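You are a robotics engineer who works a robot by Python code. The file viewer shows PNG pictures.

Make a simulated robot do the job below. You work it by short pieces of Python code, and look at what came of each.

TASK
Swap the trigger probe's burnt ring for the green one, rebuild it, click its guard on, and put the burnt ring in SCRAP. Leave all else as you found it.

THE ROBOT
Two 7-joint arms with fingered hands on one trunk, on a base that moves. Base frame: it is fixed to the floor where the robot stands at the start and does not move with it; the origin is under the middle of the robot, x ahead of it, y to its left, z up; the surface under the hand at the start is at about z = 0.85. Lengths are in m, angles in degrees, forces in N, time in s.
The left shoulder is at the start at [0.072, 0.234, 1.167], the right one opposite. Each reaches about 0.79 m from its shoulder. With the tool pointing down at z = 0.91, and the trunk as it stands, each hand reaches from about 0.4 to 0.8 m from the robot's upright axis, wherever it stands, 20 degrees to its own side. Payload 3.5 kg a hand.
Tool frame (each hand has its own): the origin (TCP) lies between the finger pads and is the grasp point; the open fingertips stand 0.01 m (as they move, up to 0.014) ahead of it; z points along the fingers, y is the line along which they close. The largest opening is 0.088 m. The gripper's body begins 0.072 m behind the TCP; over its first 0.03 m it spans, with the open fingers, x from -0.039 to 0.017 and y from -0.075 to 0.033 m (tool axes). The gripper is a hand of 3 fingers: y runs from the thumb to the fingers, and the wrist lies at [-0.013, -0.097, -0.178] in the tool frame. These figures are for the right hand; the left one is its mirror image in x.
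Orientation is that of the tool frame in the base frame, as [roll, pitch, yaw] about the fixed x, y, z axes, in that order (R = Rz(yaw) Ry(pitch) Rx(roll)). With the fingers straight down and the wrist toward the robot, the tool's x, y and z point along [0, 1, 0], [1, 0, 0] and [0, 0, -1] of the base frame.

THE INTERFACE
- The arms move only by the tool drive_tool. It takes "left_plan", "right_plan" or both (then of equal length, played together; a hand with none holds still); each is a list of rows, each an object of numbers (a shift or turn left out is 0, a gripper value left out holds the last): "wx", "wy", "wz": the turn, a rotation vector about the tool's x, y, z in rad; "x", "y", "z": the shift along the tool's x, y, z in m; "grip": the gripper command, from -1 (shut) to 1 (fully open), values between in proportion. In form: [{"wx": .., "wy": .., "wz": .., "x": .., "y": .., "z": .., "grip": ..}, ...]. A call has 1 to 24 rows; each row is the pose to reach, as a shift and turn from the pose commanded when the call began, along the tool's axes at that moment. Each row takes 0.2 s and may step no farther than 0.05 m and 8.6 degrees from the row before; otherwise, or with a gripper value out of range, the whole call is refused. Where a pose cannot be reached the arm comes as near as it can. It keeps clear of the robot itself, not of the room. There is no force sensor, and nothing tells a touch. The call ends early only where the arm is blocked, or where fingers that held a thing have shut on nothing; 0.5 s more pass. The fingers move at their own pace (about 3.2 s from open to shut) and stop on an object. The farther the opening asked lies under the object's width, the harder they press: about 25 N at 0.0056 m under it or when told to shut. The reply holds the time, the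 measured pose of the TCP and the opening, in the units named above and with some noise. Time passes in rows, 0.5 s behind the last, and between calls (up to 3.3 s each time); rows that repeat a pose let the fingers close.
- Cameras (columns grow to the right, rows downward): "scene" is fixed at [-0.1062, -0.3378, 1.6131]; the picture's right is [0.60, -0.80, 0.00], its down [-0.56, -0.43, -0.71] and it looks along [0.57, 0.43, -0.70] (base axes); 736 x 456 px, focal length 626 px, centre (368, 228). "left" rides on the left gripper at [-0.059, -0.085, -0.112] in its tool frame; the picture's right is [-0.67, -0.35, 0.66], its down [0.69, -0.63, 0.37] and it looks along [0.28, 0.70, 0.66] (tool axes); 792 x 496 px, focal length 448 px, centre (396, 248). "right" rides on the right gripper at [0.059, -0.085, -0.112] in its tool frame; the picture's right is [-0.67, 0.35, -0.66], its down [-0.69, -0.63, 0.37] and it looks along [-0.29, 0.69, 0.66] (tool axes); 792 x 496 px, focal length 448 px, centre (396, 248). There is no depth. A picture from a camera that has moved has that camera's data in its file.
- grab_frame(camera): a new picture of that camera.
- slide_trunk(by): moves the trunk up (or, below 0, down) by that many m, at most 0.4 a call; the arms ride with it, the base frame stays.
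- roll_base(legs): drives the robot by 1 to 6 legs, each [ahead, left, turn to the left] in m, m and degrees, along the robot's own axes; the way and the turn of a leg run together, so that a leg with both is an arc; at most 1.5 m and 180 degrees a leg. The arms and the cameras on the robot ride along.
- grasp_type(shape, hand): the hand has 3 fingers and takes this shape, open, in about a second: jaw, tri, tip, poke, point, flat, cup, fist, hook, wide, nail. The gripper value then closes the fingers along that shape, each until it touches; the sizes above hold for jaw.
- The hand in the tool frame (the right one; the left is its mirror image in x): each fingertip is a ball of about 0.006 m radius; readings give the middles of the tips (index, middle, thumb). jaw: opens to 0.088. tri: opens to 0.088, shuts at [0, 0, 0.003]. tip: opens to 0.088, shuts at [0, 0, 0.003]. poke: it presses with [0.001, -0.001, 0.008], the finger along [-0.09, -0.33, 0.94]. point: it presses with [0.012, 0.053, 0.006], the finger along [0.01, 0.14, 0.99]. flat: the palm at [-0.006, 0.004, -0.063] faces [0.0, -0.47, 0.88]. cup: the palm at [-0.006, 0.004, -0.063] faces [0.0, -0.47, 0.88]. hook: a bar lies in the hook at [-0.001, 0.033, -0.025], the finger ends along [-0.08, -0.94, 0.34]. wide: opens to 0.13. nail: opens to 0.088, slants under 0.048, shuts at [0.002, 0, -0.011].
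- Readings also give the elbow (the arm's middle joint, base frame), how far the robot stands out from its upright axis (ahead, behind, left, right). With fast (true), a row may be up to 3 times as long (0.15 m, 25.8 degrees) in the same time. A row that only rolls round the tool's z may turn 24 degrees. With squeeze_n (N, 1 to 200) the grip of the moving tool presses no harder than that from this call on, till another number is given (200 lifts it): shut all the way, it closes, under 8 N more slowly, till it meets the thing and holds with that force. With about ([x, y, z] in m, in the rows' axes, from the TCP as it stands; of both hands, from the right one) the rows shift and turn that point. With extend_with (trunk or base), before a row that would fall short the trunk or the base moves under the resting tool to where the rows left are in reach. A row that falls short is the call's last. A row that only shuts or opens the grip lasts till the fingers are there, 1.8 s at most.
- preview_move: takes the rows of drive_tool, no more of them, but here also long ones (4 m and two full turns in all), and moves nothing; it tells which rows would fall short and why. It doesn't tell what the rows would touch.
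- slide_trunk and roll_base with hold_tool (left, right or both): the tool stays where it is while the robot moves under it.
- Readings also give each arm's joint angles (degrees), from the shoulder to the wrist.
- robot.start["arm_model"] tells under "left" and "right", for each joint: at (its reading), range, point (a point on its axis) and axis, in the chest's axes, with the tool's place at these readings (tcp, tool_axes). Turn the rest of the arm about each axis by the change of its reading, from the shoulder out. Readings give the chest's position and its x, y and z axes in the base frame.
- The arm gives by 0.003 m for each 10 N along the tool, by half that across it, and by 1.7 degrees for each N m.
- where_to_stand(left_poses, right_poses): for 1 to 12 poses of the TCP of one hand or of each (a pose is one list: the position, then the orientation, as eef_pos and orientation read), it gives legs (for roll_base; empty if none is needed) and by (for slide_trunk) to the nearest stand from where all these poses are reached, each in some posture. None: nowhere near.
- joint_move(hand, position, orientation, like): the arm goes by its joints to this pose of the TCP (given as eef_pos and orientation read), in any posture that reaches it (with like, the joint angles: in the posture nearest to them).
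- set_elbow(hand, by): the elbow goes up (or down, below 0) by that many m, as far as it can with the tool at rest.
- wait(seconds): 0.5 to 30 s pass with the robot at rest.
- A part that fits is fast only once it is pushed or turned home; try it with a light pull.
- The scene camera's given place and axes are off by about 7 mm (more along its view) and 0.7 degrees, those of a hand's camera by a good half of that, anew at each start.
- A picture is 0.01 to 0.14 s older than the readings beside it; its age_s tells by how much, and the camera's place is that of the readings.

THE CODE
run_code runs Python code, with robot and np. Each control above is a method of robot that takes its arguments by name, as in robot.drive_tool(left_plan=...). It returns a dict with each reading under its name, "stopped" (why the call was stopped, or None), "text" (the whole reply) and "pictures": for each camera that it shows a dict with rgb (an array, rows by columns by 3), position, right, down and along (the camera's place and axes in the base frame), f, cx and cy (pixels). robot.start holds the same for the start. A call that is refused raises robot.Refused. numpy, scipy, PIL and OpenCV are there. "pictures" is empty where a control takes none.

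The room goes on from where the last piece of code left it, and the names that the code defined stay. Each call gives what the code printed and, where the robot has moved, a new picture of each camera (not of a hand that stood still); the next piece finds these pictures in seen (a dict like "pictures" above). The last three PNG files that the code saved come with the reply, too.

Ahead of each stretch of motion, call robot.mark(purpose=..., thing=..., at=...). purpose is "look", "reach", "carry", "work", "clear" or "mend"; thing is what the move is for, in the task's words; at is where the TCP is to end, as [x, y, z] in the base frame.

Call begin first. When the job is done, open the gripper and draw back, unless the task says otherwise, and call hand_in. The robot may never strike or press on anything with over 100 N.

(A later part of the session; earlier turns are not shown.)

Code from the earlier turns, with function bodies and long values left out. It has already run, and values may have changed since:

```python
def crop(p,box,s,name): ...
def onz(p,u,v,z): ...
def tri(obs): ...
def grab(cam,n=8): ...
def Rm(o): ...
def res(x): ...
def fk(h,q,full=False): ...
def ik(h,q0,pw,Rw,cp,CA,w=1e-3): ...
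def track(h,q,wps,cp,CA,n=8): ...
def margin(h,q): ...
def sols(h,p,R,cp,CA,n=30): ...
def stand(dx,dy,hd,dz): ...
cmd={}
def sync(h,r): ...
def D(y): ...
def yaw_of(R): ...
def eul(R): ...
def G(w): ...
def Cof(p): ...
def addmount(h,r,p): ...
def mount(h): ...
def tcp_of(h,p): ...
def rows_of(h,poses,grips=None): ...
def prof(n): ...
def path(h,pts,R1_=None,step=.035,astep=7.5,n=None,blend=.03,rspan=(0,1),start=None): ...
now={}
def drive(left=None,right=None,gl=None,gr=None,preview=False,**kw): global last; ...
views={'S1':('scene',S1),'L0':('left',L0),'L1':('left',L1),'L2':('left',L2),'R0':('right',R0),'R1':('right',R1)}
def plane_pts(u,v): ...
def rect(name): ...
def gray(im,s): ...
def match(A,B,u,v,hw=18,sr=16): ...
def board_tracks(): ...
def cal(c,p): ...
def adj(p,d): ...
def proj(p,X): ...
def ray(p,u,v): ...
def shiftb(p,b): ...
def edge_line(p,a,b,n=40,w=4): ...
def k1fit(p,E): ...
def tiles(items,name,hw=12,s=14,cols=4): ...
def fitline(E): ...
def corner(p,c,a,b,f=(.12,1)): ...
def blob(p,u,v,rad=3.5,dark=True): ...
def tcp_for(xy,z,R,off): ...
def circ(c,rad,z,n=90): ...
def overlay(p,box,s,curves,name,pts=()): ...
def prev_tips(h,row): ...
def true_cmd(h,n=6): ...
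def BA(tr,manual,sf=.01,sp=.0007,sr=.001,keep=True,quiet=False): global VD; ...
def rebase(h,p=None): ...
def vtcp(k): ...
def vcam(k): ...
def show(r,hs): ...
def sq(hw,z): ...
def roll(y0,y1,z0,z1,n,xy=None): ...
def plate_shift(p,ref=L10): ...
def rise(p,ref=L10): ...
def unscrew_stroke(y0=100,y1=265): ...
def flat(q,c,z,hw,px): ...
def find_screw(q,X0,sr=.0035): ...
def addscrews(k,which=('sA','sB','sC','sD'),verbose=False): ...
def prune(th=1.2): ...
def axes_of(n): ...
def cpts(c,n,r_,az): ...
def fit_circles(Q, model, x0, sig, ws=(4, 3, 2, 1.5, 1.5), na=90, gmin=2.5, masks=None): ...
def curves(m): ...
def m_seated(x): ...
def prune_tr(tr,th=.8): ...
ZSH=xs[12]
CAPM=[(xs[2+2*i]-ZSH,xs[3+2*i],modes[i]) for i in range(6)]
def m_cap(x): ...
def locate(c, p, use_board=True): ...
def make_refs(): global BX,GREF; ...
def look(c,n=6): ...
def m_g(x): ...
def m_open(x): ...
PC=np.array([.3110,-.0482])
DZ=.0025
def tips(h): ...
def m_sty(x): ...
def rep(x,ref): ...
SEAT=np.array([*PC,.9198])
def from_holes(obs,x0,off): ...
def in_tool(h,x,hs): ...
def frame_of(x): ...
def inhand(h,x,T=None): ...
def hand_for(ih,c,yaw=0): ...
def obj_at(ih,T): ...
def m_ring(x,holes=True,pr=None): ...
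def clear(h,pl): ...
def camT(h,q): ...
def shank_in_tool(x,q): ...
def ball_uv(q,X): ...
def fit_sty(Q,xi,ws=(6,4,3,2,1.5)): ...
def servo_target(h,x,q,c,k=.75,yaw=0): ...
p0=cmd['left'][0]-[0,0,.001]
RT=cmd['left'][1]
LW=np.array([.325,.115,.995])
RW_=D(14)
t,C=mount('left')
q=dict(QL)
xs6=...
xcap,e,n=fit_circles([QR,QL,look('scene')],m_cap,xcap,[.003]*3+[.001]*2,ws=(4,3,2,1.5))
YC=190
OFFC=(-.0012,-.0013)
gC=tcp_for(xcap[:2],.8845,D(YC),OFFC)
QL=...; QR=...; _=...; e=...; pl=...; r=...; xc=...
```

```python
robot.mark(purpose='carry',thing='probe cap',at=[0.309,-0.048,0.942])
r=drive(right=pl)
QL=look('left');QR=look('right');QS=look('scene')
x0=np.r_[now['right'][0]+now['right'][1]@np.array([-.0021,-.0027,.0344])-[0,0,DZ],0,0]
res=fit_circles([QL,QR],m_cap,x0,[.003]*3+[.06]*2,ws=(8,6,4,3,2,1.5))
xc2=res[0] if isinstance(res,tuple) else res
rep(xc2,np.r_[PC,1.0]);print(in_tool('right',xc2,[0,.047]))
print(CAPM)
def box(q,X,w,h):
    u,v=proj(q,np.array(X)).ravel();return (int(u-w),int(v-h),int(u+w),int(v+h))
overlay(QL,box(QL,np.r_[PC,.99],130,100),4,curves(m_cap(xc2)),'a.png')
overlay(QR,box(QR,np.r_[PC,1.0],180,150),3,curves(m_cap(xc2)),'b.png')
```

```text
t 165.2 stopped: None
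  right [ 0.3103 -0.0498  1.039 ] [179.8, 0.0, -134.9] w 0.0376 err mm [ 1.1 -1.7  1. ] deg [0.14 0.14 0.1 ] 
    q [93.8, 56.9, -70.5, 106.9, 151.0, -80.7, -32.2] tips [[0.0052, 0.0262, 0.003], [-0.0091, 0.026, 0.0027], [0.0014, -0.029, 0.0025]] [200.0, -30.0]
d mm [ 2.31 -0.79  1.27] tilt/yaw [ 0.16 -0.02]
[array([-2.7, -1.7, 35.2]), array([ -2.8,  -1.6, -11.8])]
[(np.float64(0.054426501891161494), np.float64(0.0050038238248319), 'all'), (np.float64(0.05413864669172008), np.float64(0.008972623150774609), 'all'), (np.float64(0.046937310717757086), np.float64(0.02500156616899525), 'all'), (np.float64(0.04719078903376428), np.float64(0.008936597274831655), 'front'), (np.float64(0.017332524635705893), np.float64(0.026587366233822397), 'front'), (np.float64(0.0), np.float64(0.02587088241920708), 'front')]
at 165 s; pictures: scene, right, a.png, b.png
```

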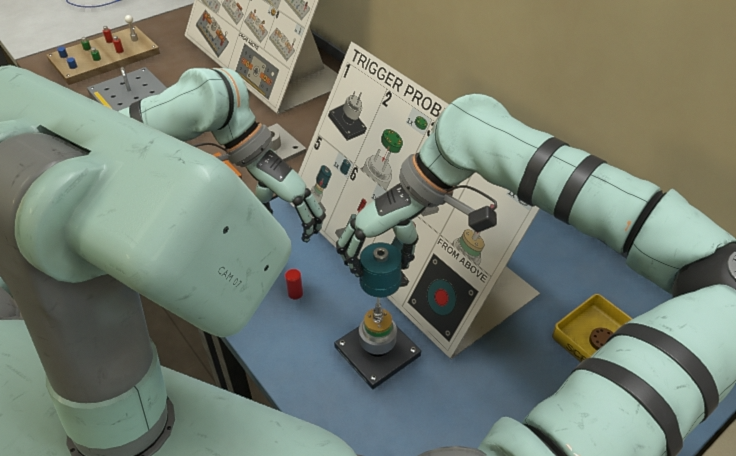

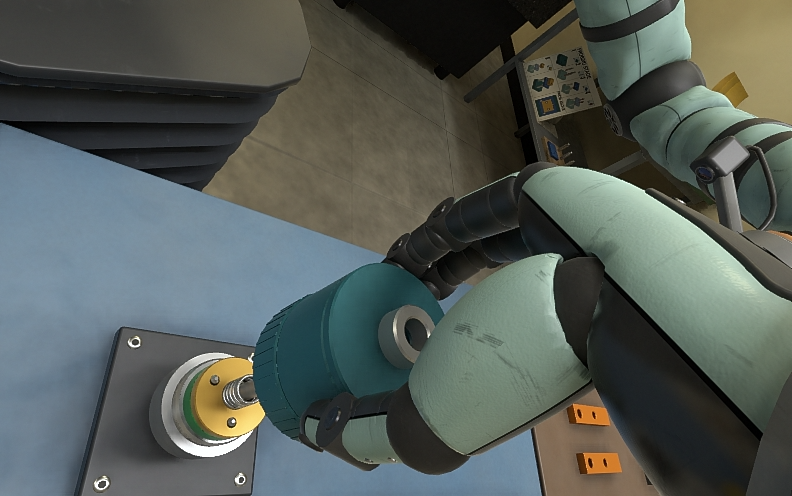

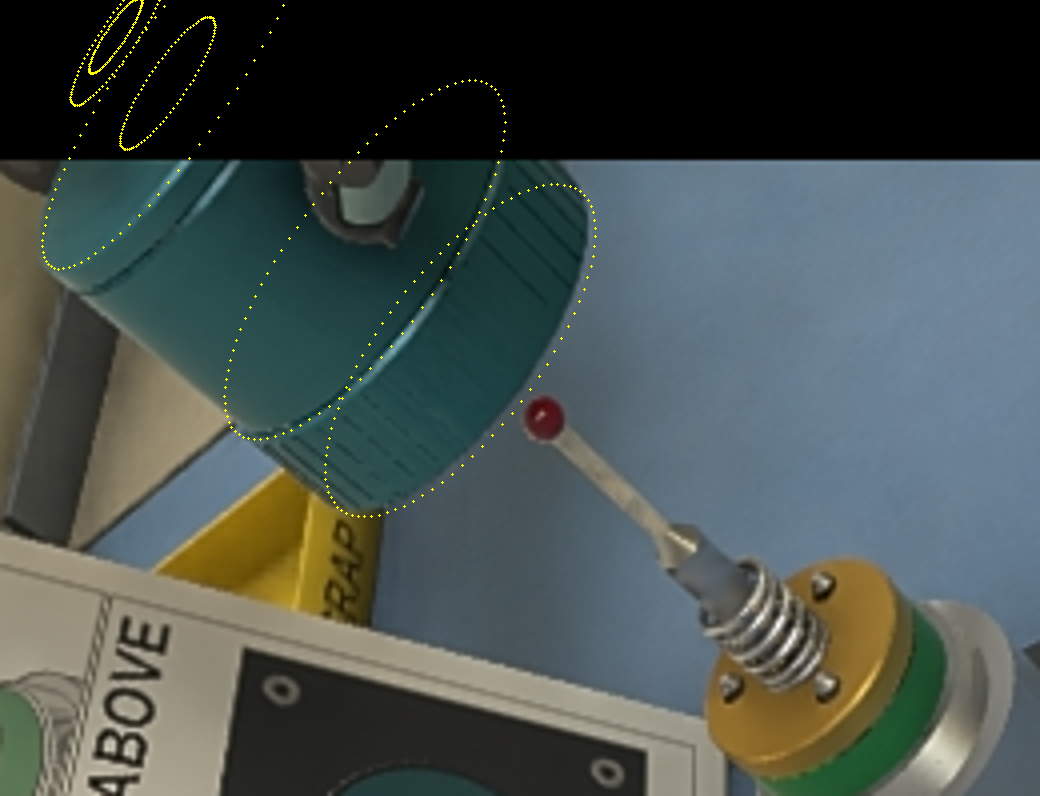

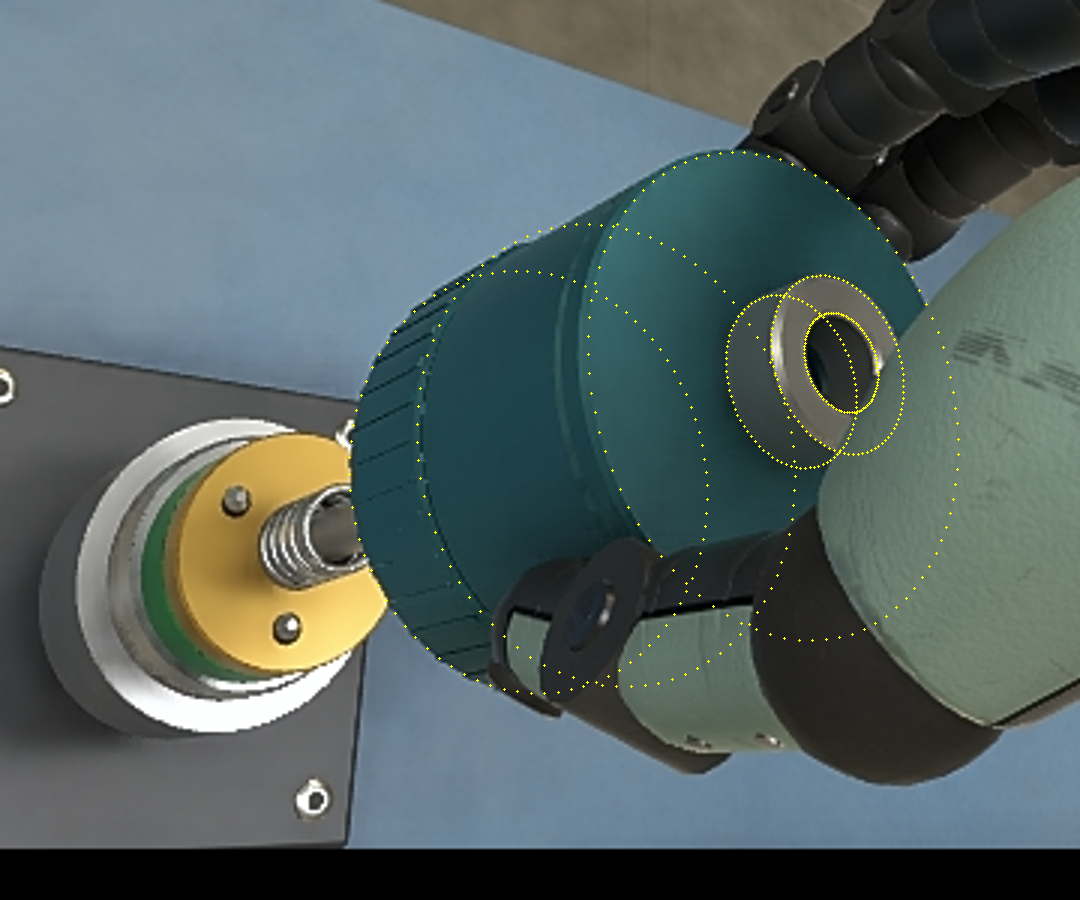

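```python
off=(-.0026,-.0018)
R1=D(245)
p1=tcp_for(PC+[.0002,0],0.9925,R1,off)
pl=path('right',[p1],R1,step=.015)
_=drive(right=pl,preview=True)
if 'every row' in _['text']:
    r=drive(right=pl)
def fitcap(ref_z=None):
    global QL,QR,xc2
    QL=look('left');QR=look('right')
    x0=np.r_[now['right'][0]+now['right'][1]@np.array([-.0026,-.0018,.0352])-[0,0,DZ],0,0]
    res=fit_circles([QL,QR],m_cap,x0,[.003]*3+[.06]*2,ws=(8,6,4,3,2,1.5))
    xc2=res[0] if isinstance(res,tuple) else res
    rep(xc2,np.r_[PC,ZSH]);print(in_tool('right',xc2,[0,.047]))
    overlay(QL,box(QL,xc2[:3]+[0,0,.015],130,100),4,curves(m_cap(xc2)),'a.png')
    overlay(QR,box(QR,xc2[:3]+[0,0,.015],180,150),3,curves(m_cap(xc2)),'b.png')
fitcap()
```

```text
every row is in reach
right fingertips at the last pose, as now bent (base frame): [[0.284, -0.043, 0.99], [0.29, -0.031, 0.99], [0.335, -0.063, 0.99]]
t 166.6 stopped: None
  right [ 0.3111 -0.0487  0.9921] [-179.9, -0.2, -115.1] w 0.0376 err mm [ 2.6  1.1 -0.4] deg [-0.22 -0.01 -0.1 ] 
    q [89.4, 49.2, -71.2, 100.2, 155.2, -93.3, -46.4] tips [[0.0052, 0.0262, 0.003], [-0.0091, 0.026, 0.0027], [0.0014, -0.029, 0.0025]] [210.0, -20.0]
d mm [ 1.38 -0.1  54.95] tilt/yaw [0.11 0.24]
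[array([-1. , -0.9, 33.3]), array([ -1.1,  -1. , -13.7])]
at 167 s; pictures: scene, right, a.png, b.png
```

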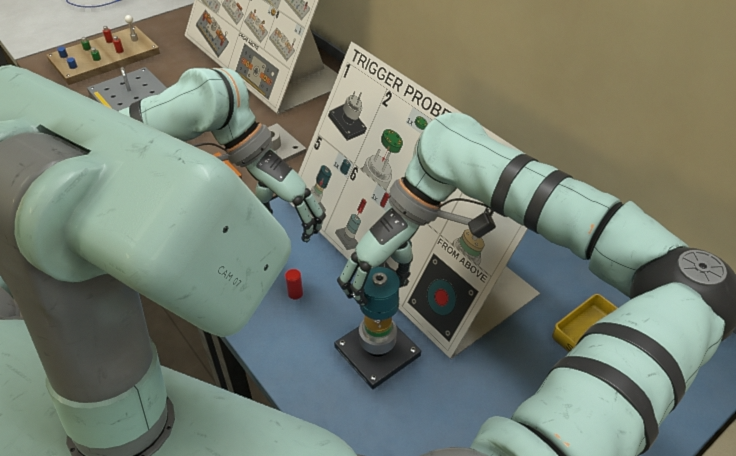

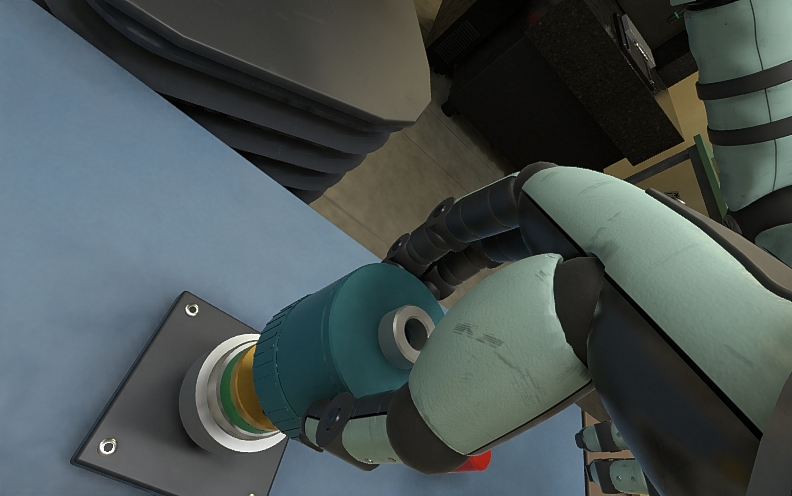

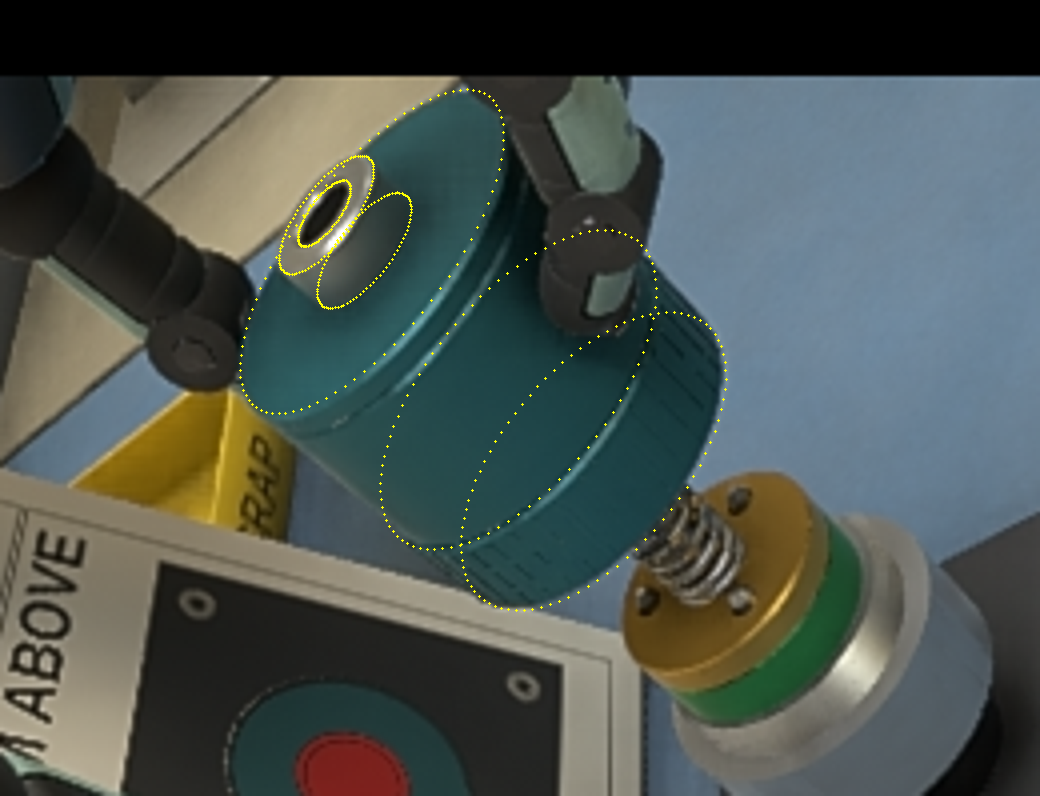

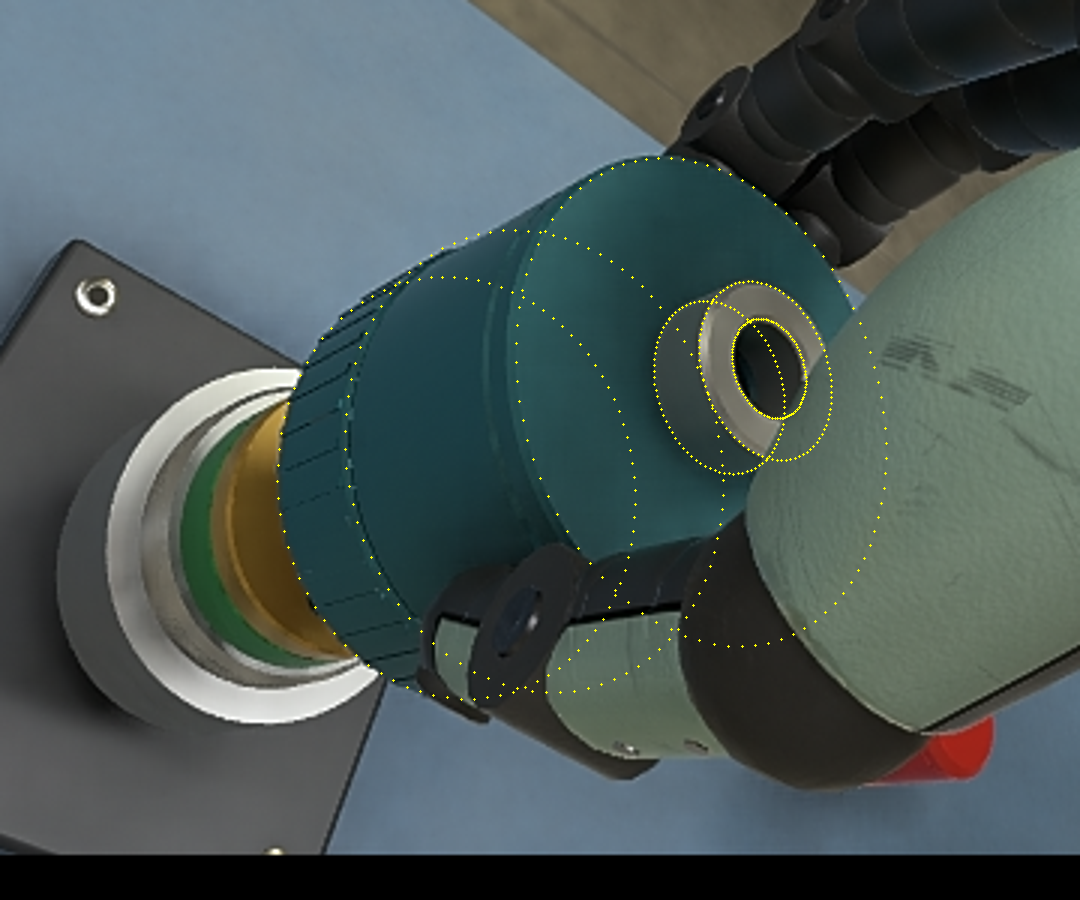

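```python
p,R=cmd['right']
pl=[(p+[-.0009*min(1,t*3),0,-.026*t],R) for t in prof(5)]
r=drive(right=pl)
fitcap()
```

```text
t 168.0 stopped: None
  right [ 0.3085 -0.0488  0.9668] [-179.9, -0.2, -115.2] w 0.0376 err mm [0.9 1.  0.3] deg [-0.22 -0.01 -0.2 ] 
    q [86.6, 48.3, -72.3, 100.4, 151.3, -90.8, -48.3] tips [[0.0052, 0.0262, 0.003], [-0.0091, 0.026, 0.0027], [0.0014, -0.029, 0.0025]] [160.0, -30.0]
d mm [-0.43 -0.16 28.4 ] tilt/yaw [0.14 0.07]
[array([-1.4, -1.6, 34.6]), array([ -1.3,  -1.8, -12.4])]
at 168 s; pictures: scene, right, a.png, b.png
```

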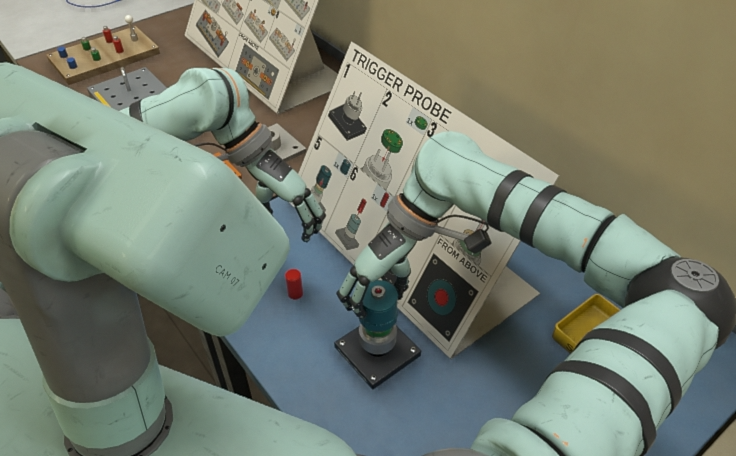

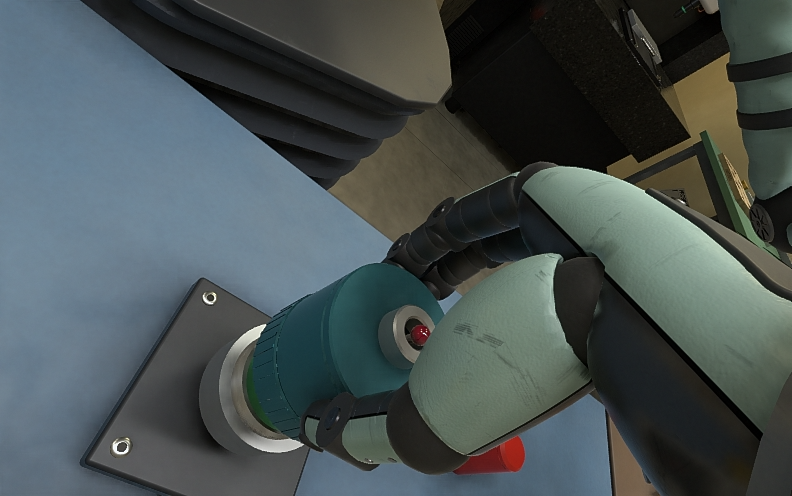

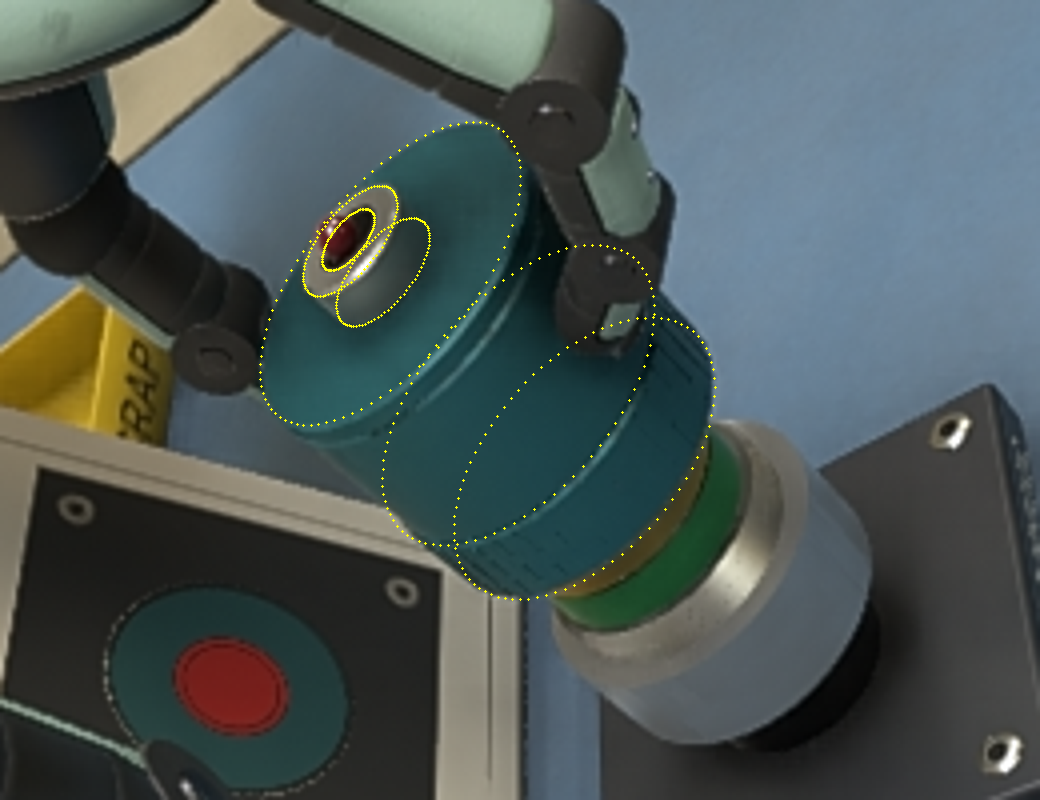

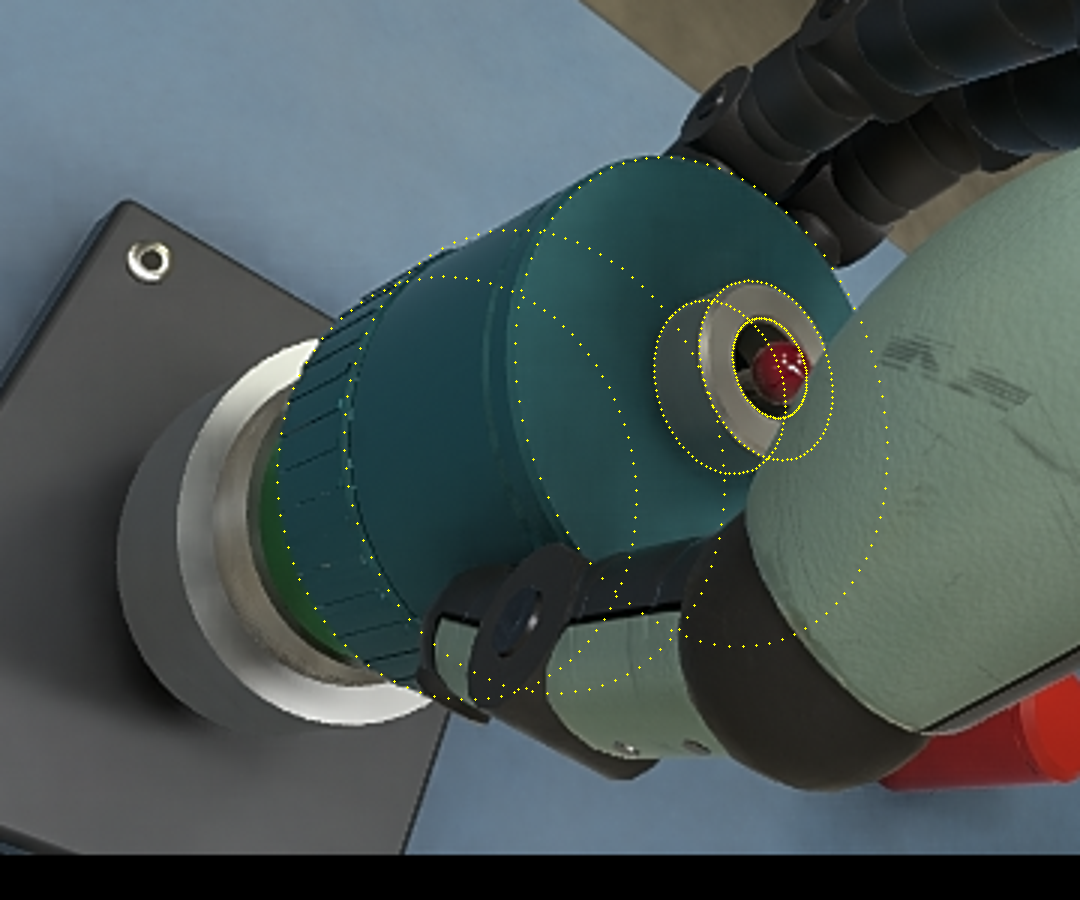

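```python
p,R=cmd['right']
pl=[(p+[.0004*min(1,t*3),.0001,-.0165*t],R) for t in prof(4)]
r=drive(right=pl)
fitcap()
```

```text
t 169.1 stopped: None
  right [ 0.3098 -0.05    0.9498] [-179.9, -0.2, -115.2] w 0.0376 err mm [ 1.8 -0.3 -0.2] deg [-0.22 -0.01 -0.2 ] 
    q [84.7, 47.6, -72.6, 100.0, 149.2, -90.0, -49.4] tips [[0.0052, 0.0262, 0.003], [-0.0091, 0.026, 0.0027], [0.0014, -0.029, 0.0025]] [160.0, -40.0]
d mm [ 0.49 -0.21 11.89] tilt/yaw [0.04 0.06]
[array([-2.3, -0.8, 34.1]), array([ -2.2,  -0.9, -12.9])]
at 169 s; pictures: scene, right, a.png, b.png
```

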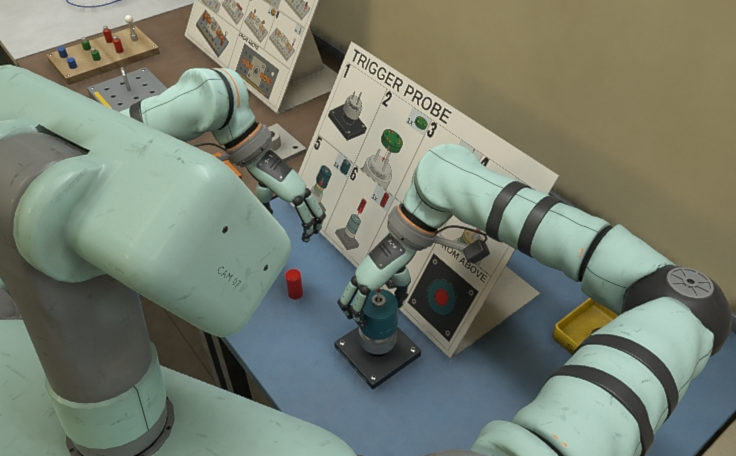

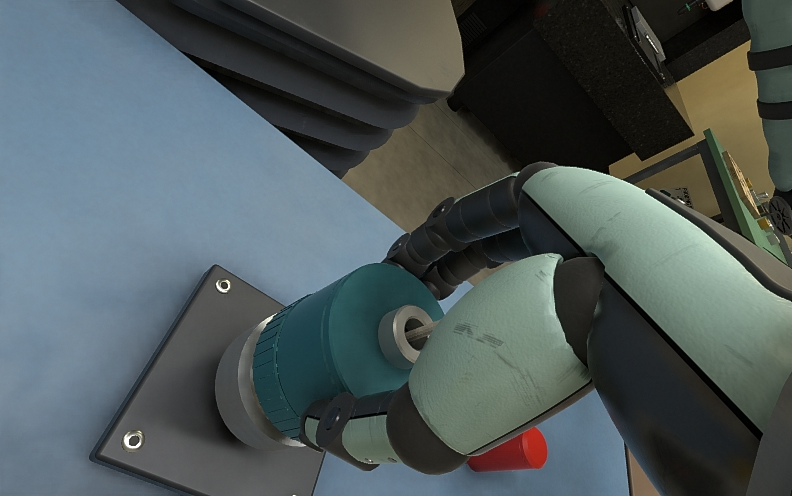

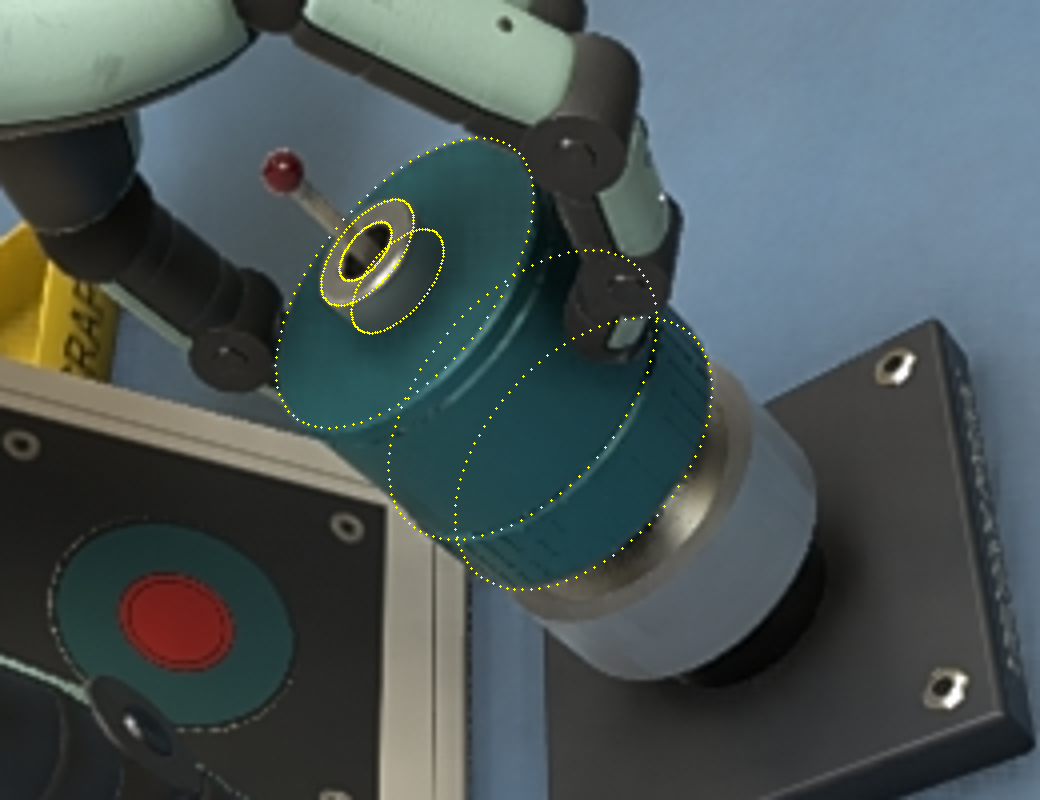

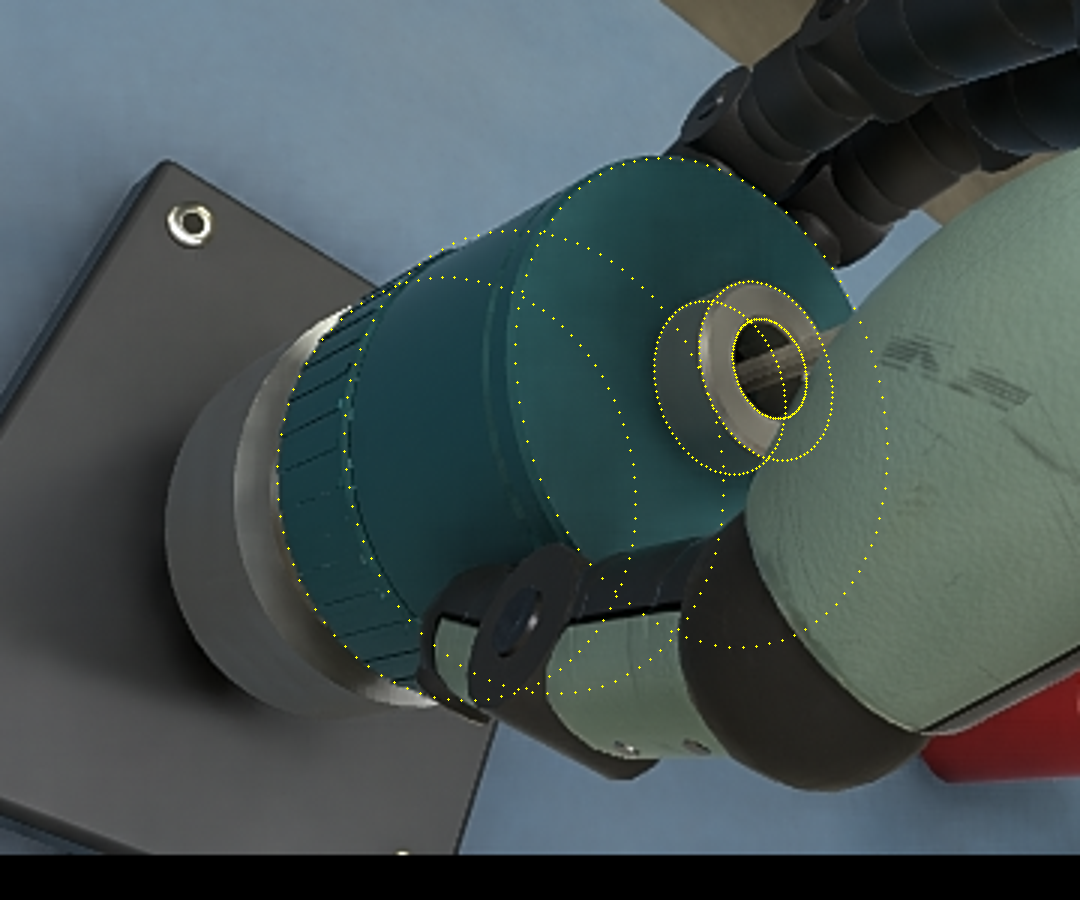

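```python
p,R=cmd['right']
pl=[(p+[-.0003*min(1,t*3),.0001,-.011*t],R) for t in prof(4)]
r=drive(right=pl)
fitcap();print(cmd['right'][0])
```

```text
t 170.2 stopped: None
  right [ 0.3081 -0.0486  0.9411] [-179.9, -0.2, -115.2] w 0.0372 err mm [0.4 1.  2.1] deg [-0.22 -0.01 -0.2 ] 
    q [83.7, 47.0, -72.8, 99.8, 147.8, -89.3, -49.9] tips [[0.0047, 0.0247, 0.0031], [-0.0091, 0.026, 0.0027], [0.001, -0.0299, 0.0039]] [160.0, -40.0]
d mm [-0.14  0.03  3.32] tilt/yaw [-0.02 -0.03]
[array([-1.7, -2.3, 34. ]), array([ -1.5,  -2.3, -13. ])]
[ 0.3077 -0.0496  0.939 ]
at 170 s; pictures: scene, right, a.png, b.png
```

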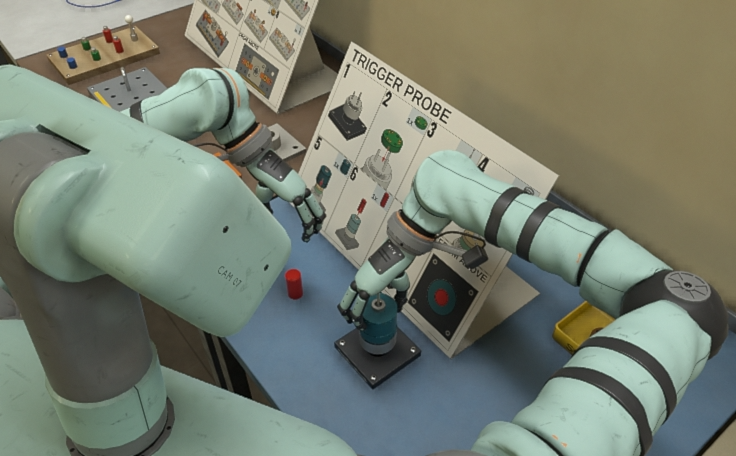

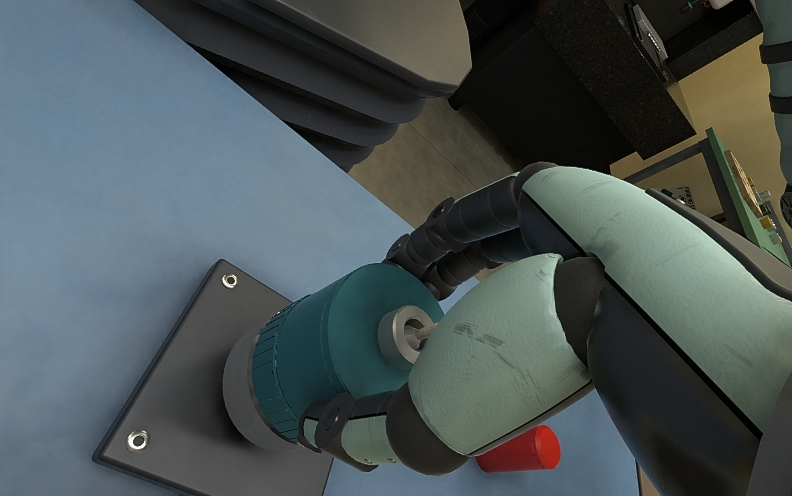

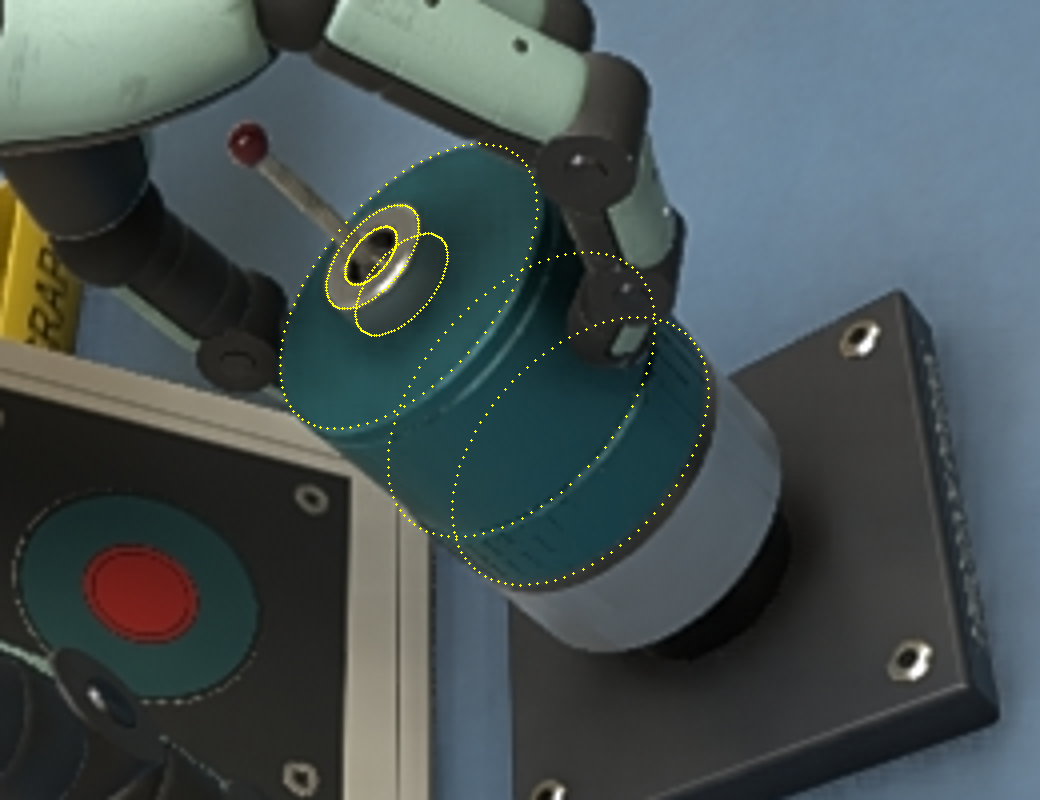

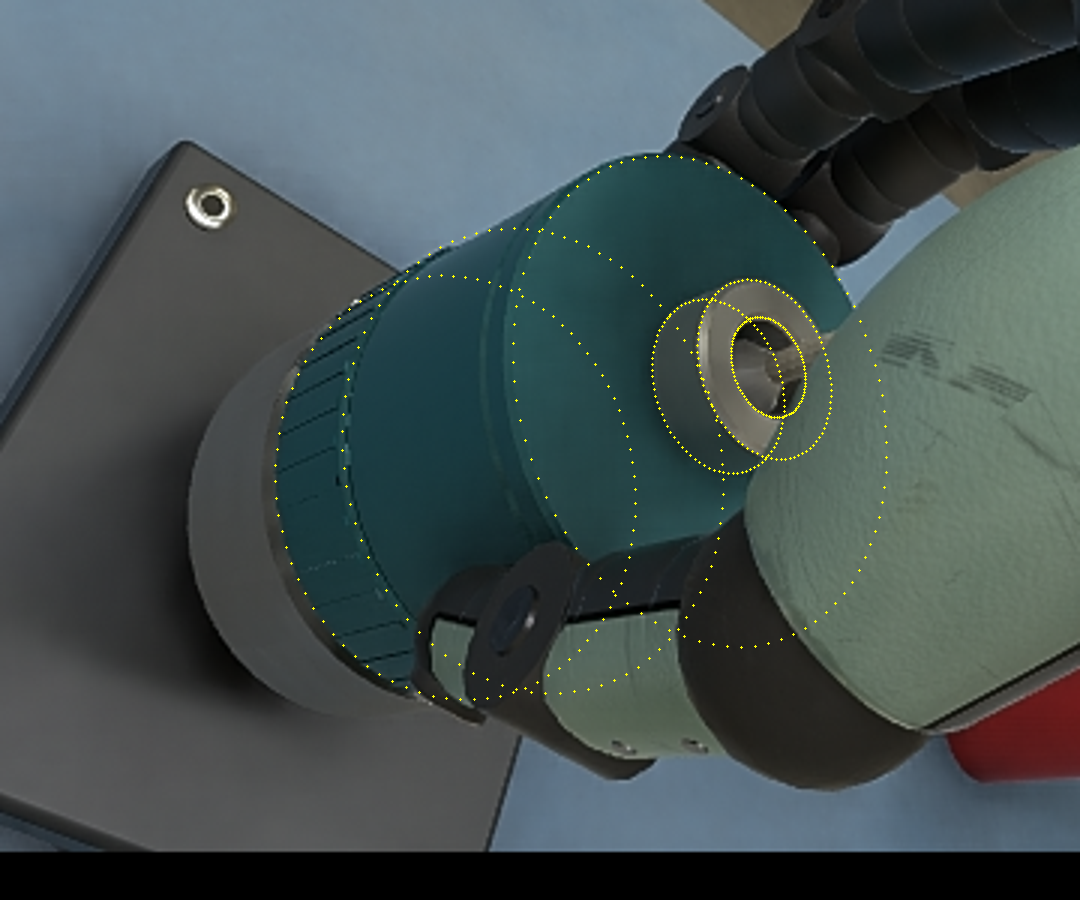

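```python
robot.mark(purpose='work',thing='probe cap (screw it on)',at=[PC[0],PC[1],0.939])
off=(-.0019,-.002)
p,R=cmd['right'];d0=p-tcp_for(PC,p[2],R,off);print(d0)
pl=[]
for t in prof(13):
    Rk=D(245+(100-245)*t)
    pl.append((tcp_for(PC,0.939-.0004*t,Rk,off)+d0*max(0,1-2*t),Rk))
_=drive(right=pl,preview=True);print(clear('right',pl))
if 'every row' in _['text']:
    r=drive(right=pl)
    fitcap()
```

```text
[-0.0007 -0.0005  0.    ]
every row is in reach
right fingertips at the last pose, as now bent (base frame): [[0.337, -0.037, 0.936], [0.341, -0.05, 0.936], [0.284, -0.05, 0.936]]
[0.059 0.062 0.07  0.077 0.082 0.088 0.094 0.087 0.08  0.074 0.069 0.065
 0.064]
t 173.1 stopped: None
  right [ 0.3126 -0.0443  0.9403] [179.9, -0.2, 100.2] w 0.0367 err mm [-0.   1.7  1.7] deg [ 0.21 -0.06  0.2 ] 
    q [98.0, 43.3, -89.5, 132.1, 87.4, -110.4, 154.2] tips [[0.0049, 0.024, 0.004], [-0.0094, 0.0254, 0.0033], [-0.0005, -0.0308, 0.0033]] [10.0, -180.0]
d mm [ 0.12 -0.13  2.96] tilt/yaw [-0.17  0.09]
[array([-3.8, -2.2, 33.5]), array([ -3.6,  -2.3, -13.5])]
at 173 s; pictures: scene, right, a.png, b.png
```

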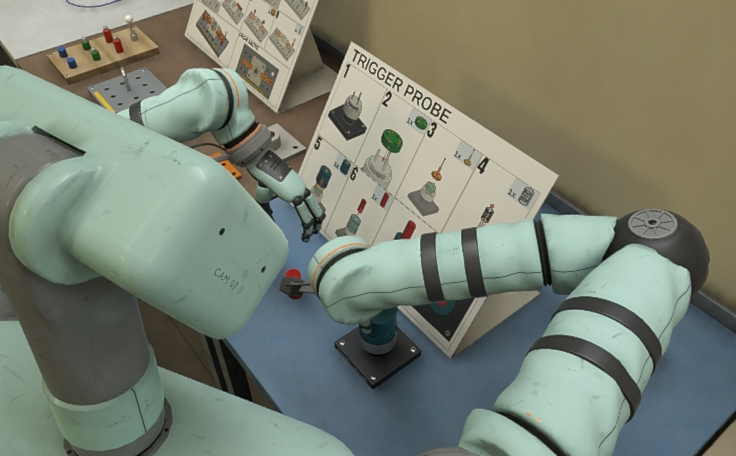

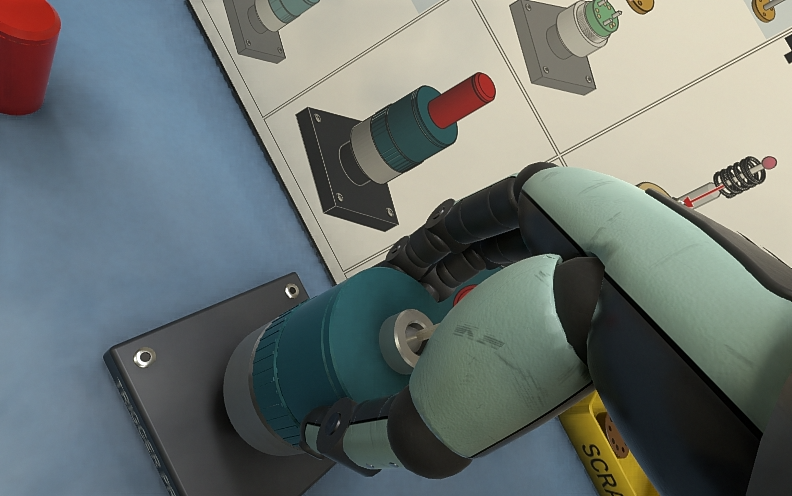

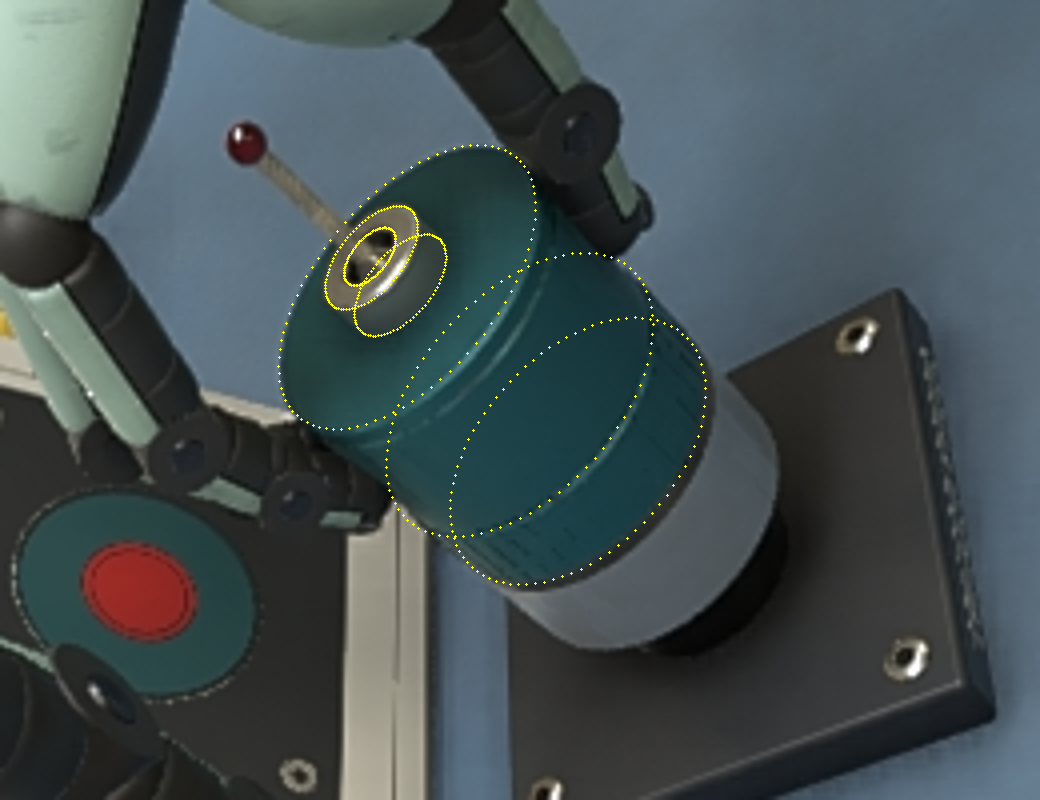

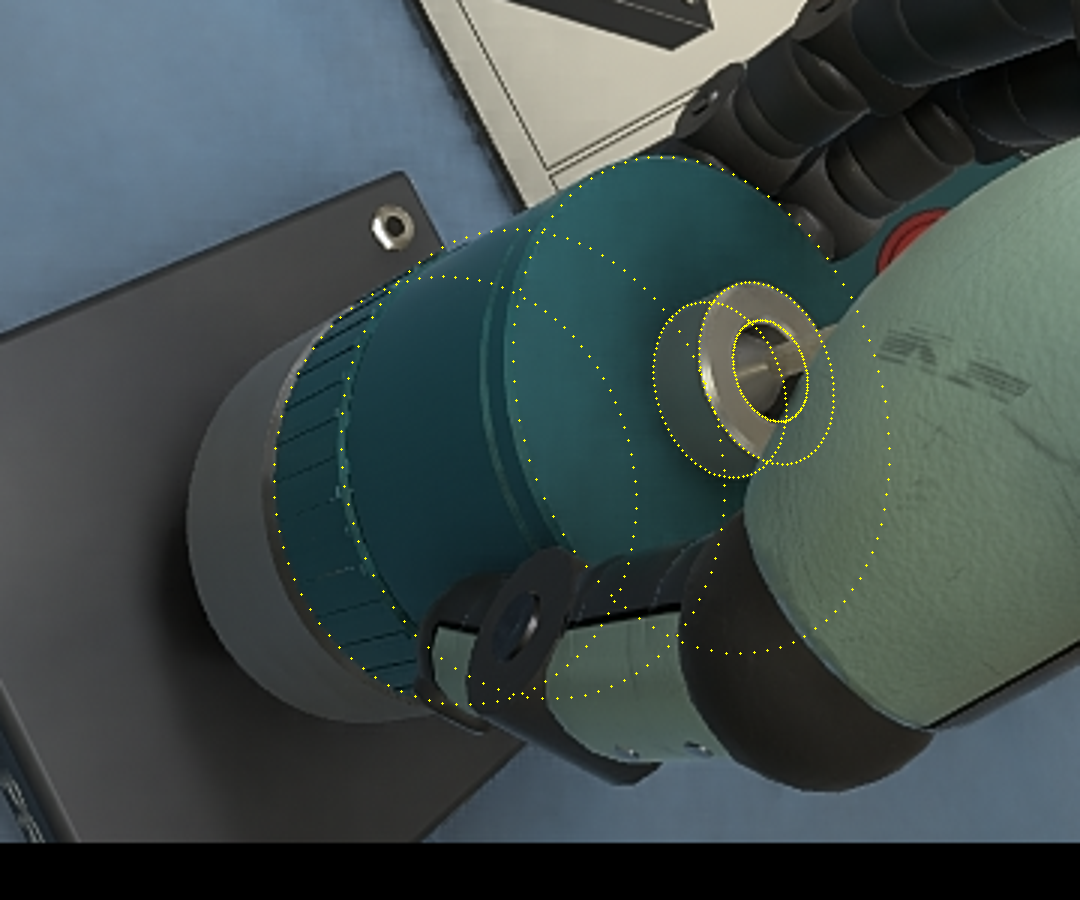

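```python
OFF=(-.0015,-.001)
def rollo(y0,y1,z0,z1,n):
    return [(tcp_for(PC,z0+(z1-z0)*t,D(y0+(y1-y0)*t),OFF),D(y0+(y1-y0)*t)) for t in prof(n)]
def screw_stroke(y0=264,y1=100,zg=.939,n=14,dz=-.0012):
    p,R=cmd['right'];yc=yaw_of(R)%360
    pl=[(p,R)];g=[G(.064)]
    b=rollo(yc,y0,zg,zg,10);pl+=b;g+=[G(.064)]*len(b)
    pl+=[b[-1]];g+=[-1]
    r=drive(right=pl,gr=g)
    if r['stopped']:return r
    return drive(right=rollo(y0,y1,zg,zg+dz,n))
TURN=145
r=screw_stroke();TURN+=164
def fitcap2():
    global QL,QR,xc2
    QL=look('left');QR=look('right')
    res=fit_circles([QL,QR],m_cap,np.r_[PC,xc2[2]-.0003,0,0],[.003]*3+[.06]*2,ws=(4,3,2,1.5))
    xc2=res[0] if isinstance(res,tuple) else res
    rep(xc2,np.r_[PC,ZSH])
    crop(QL,box(QL,np.r_[PC,.93],130,100),4,'a.png')
fitcap2()
```

```text
t 178.9 stopped: None
  right [ 0.31   -0.0494  0.9383] [179.8, 0.0, -96.0] w 0.039 err mm [ 0.2  0.2 -0.7] deg [ 0.02  0.2  -0.  ] 
    q [86.9, 41.7, -75.4, 93.3, 156.3, -103.1, -60.9] tips [[0.0042, 0.0284, 0.0029], [-0.0104, 0.0272, 0.0029], [0.0002, -0.0285, 0.003]] [180.0, -20.0]
t 182.2 stopped: None
  right [ 0.3111 -0.0474  0.9397] [180.0, -0.5, 99.9] w 0.0374 err mm [-0.6 -0.9  1.9] deg [ 0.49  0.09 -0.1 ] 
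    q [99.7, 43.3, -91.6, 132.6, 86.9, -108.5, 155.1] tips [[0.005, 0.0272, 0.0031], [-0.0095, 0.0271, 0.003], [-0.0017, -0.029, 0.0032]] [10.0, -180.0]
d mm [ 0.18 -0.15  2.4 ] tilt/yaw [-0.2   0.07]
at 182 s; pictures: scene, a.png
```

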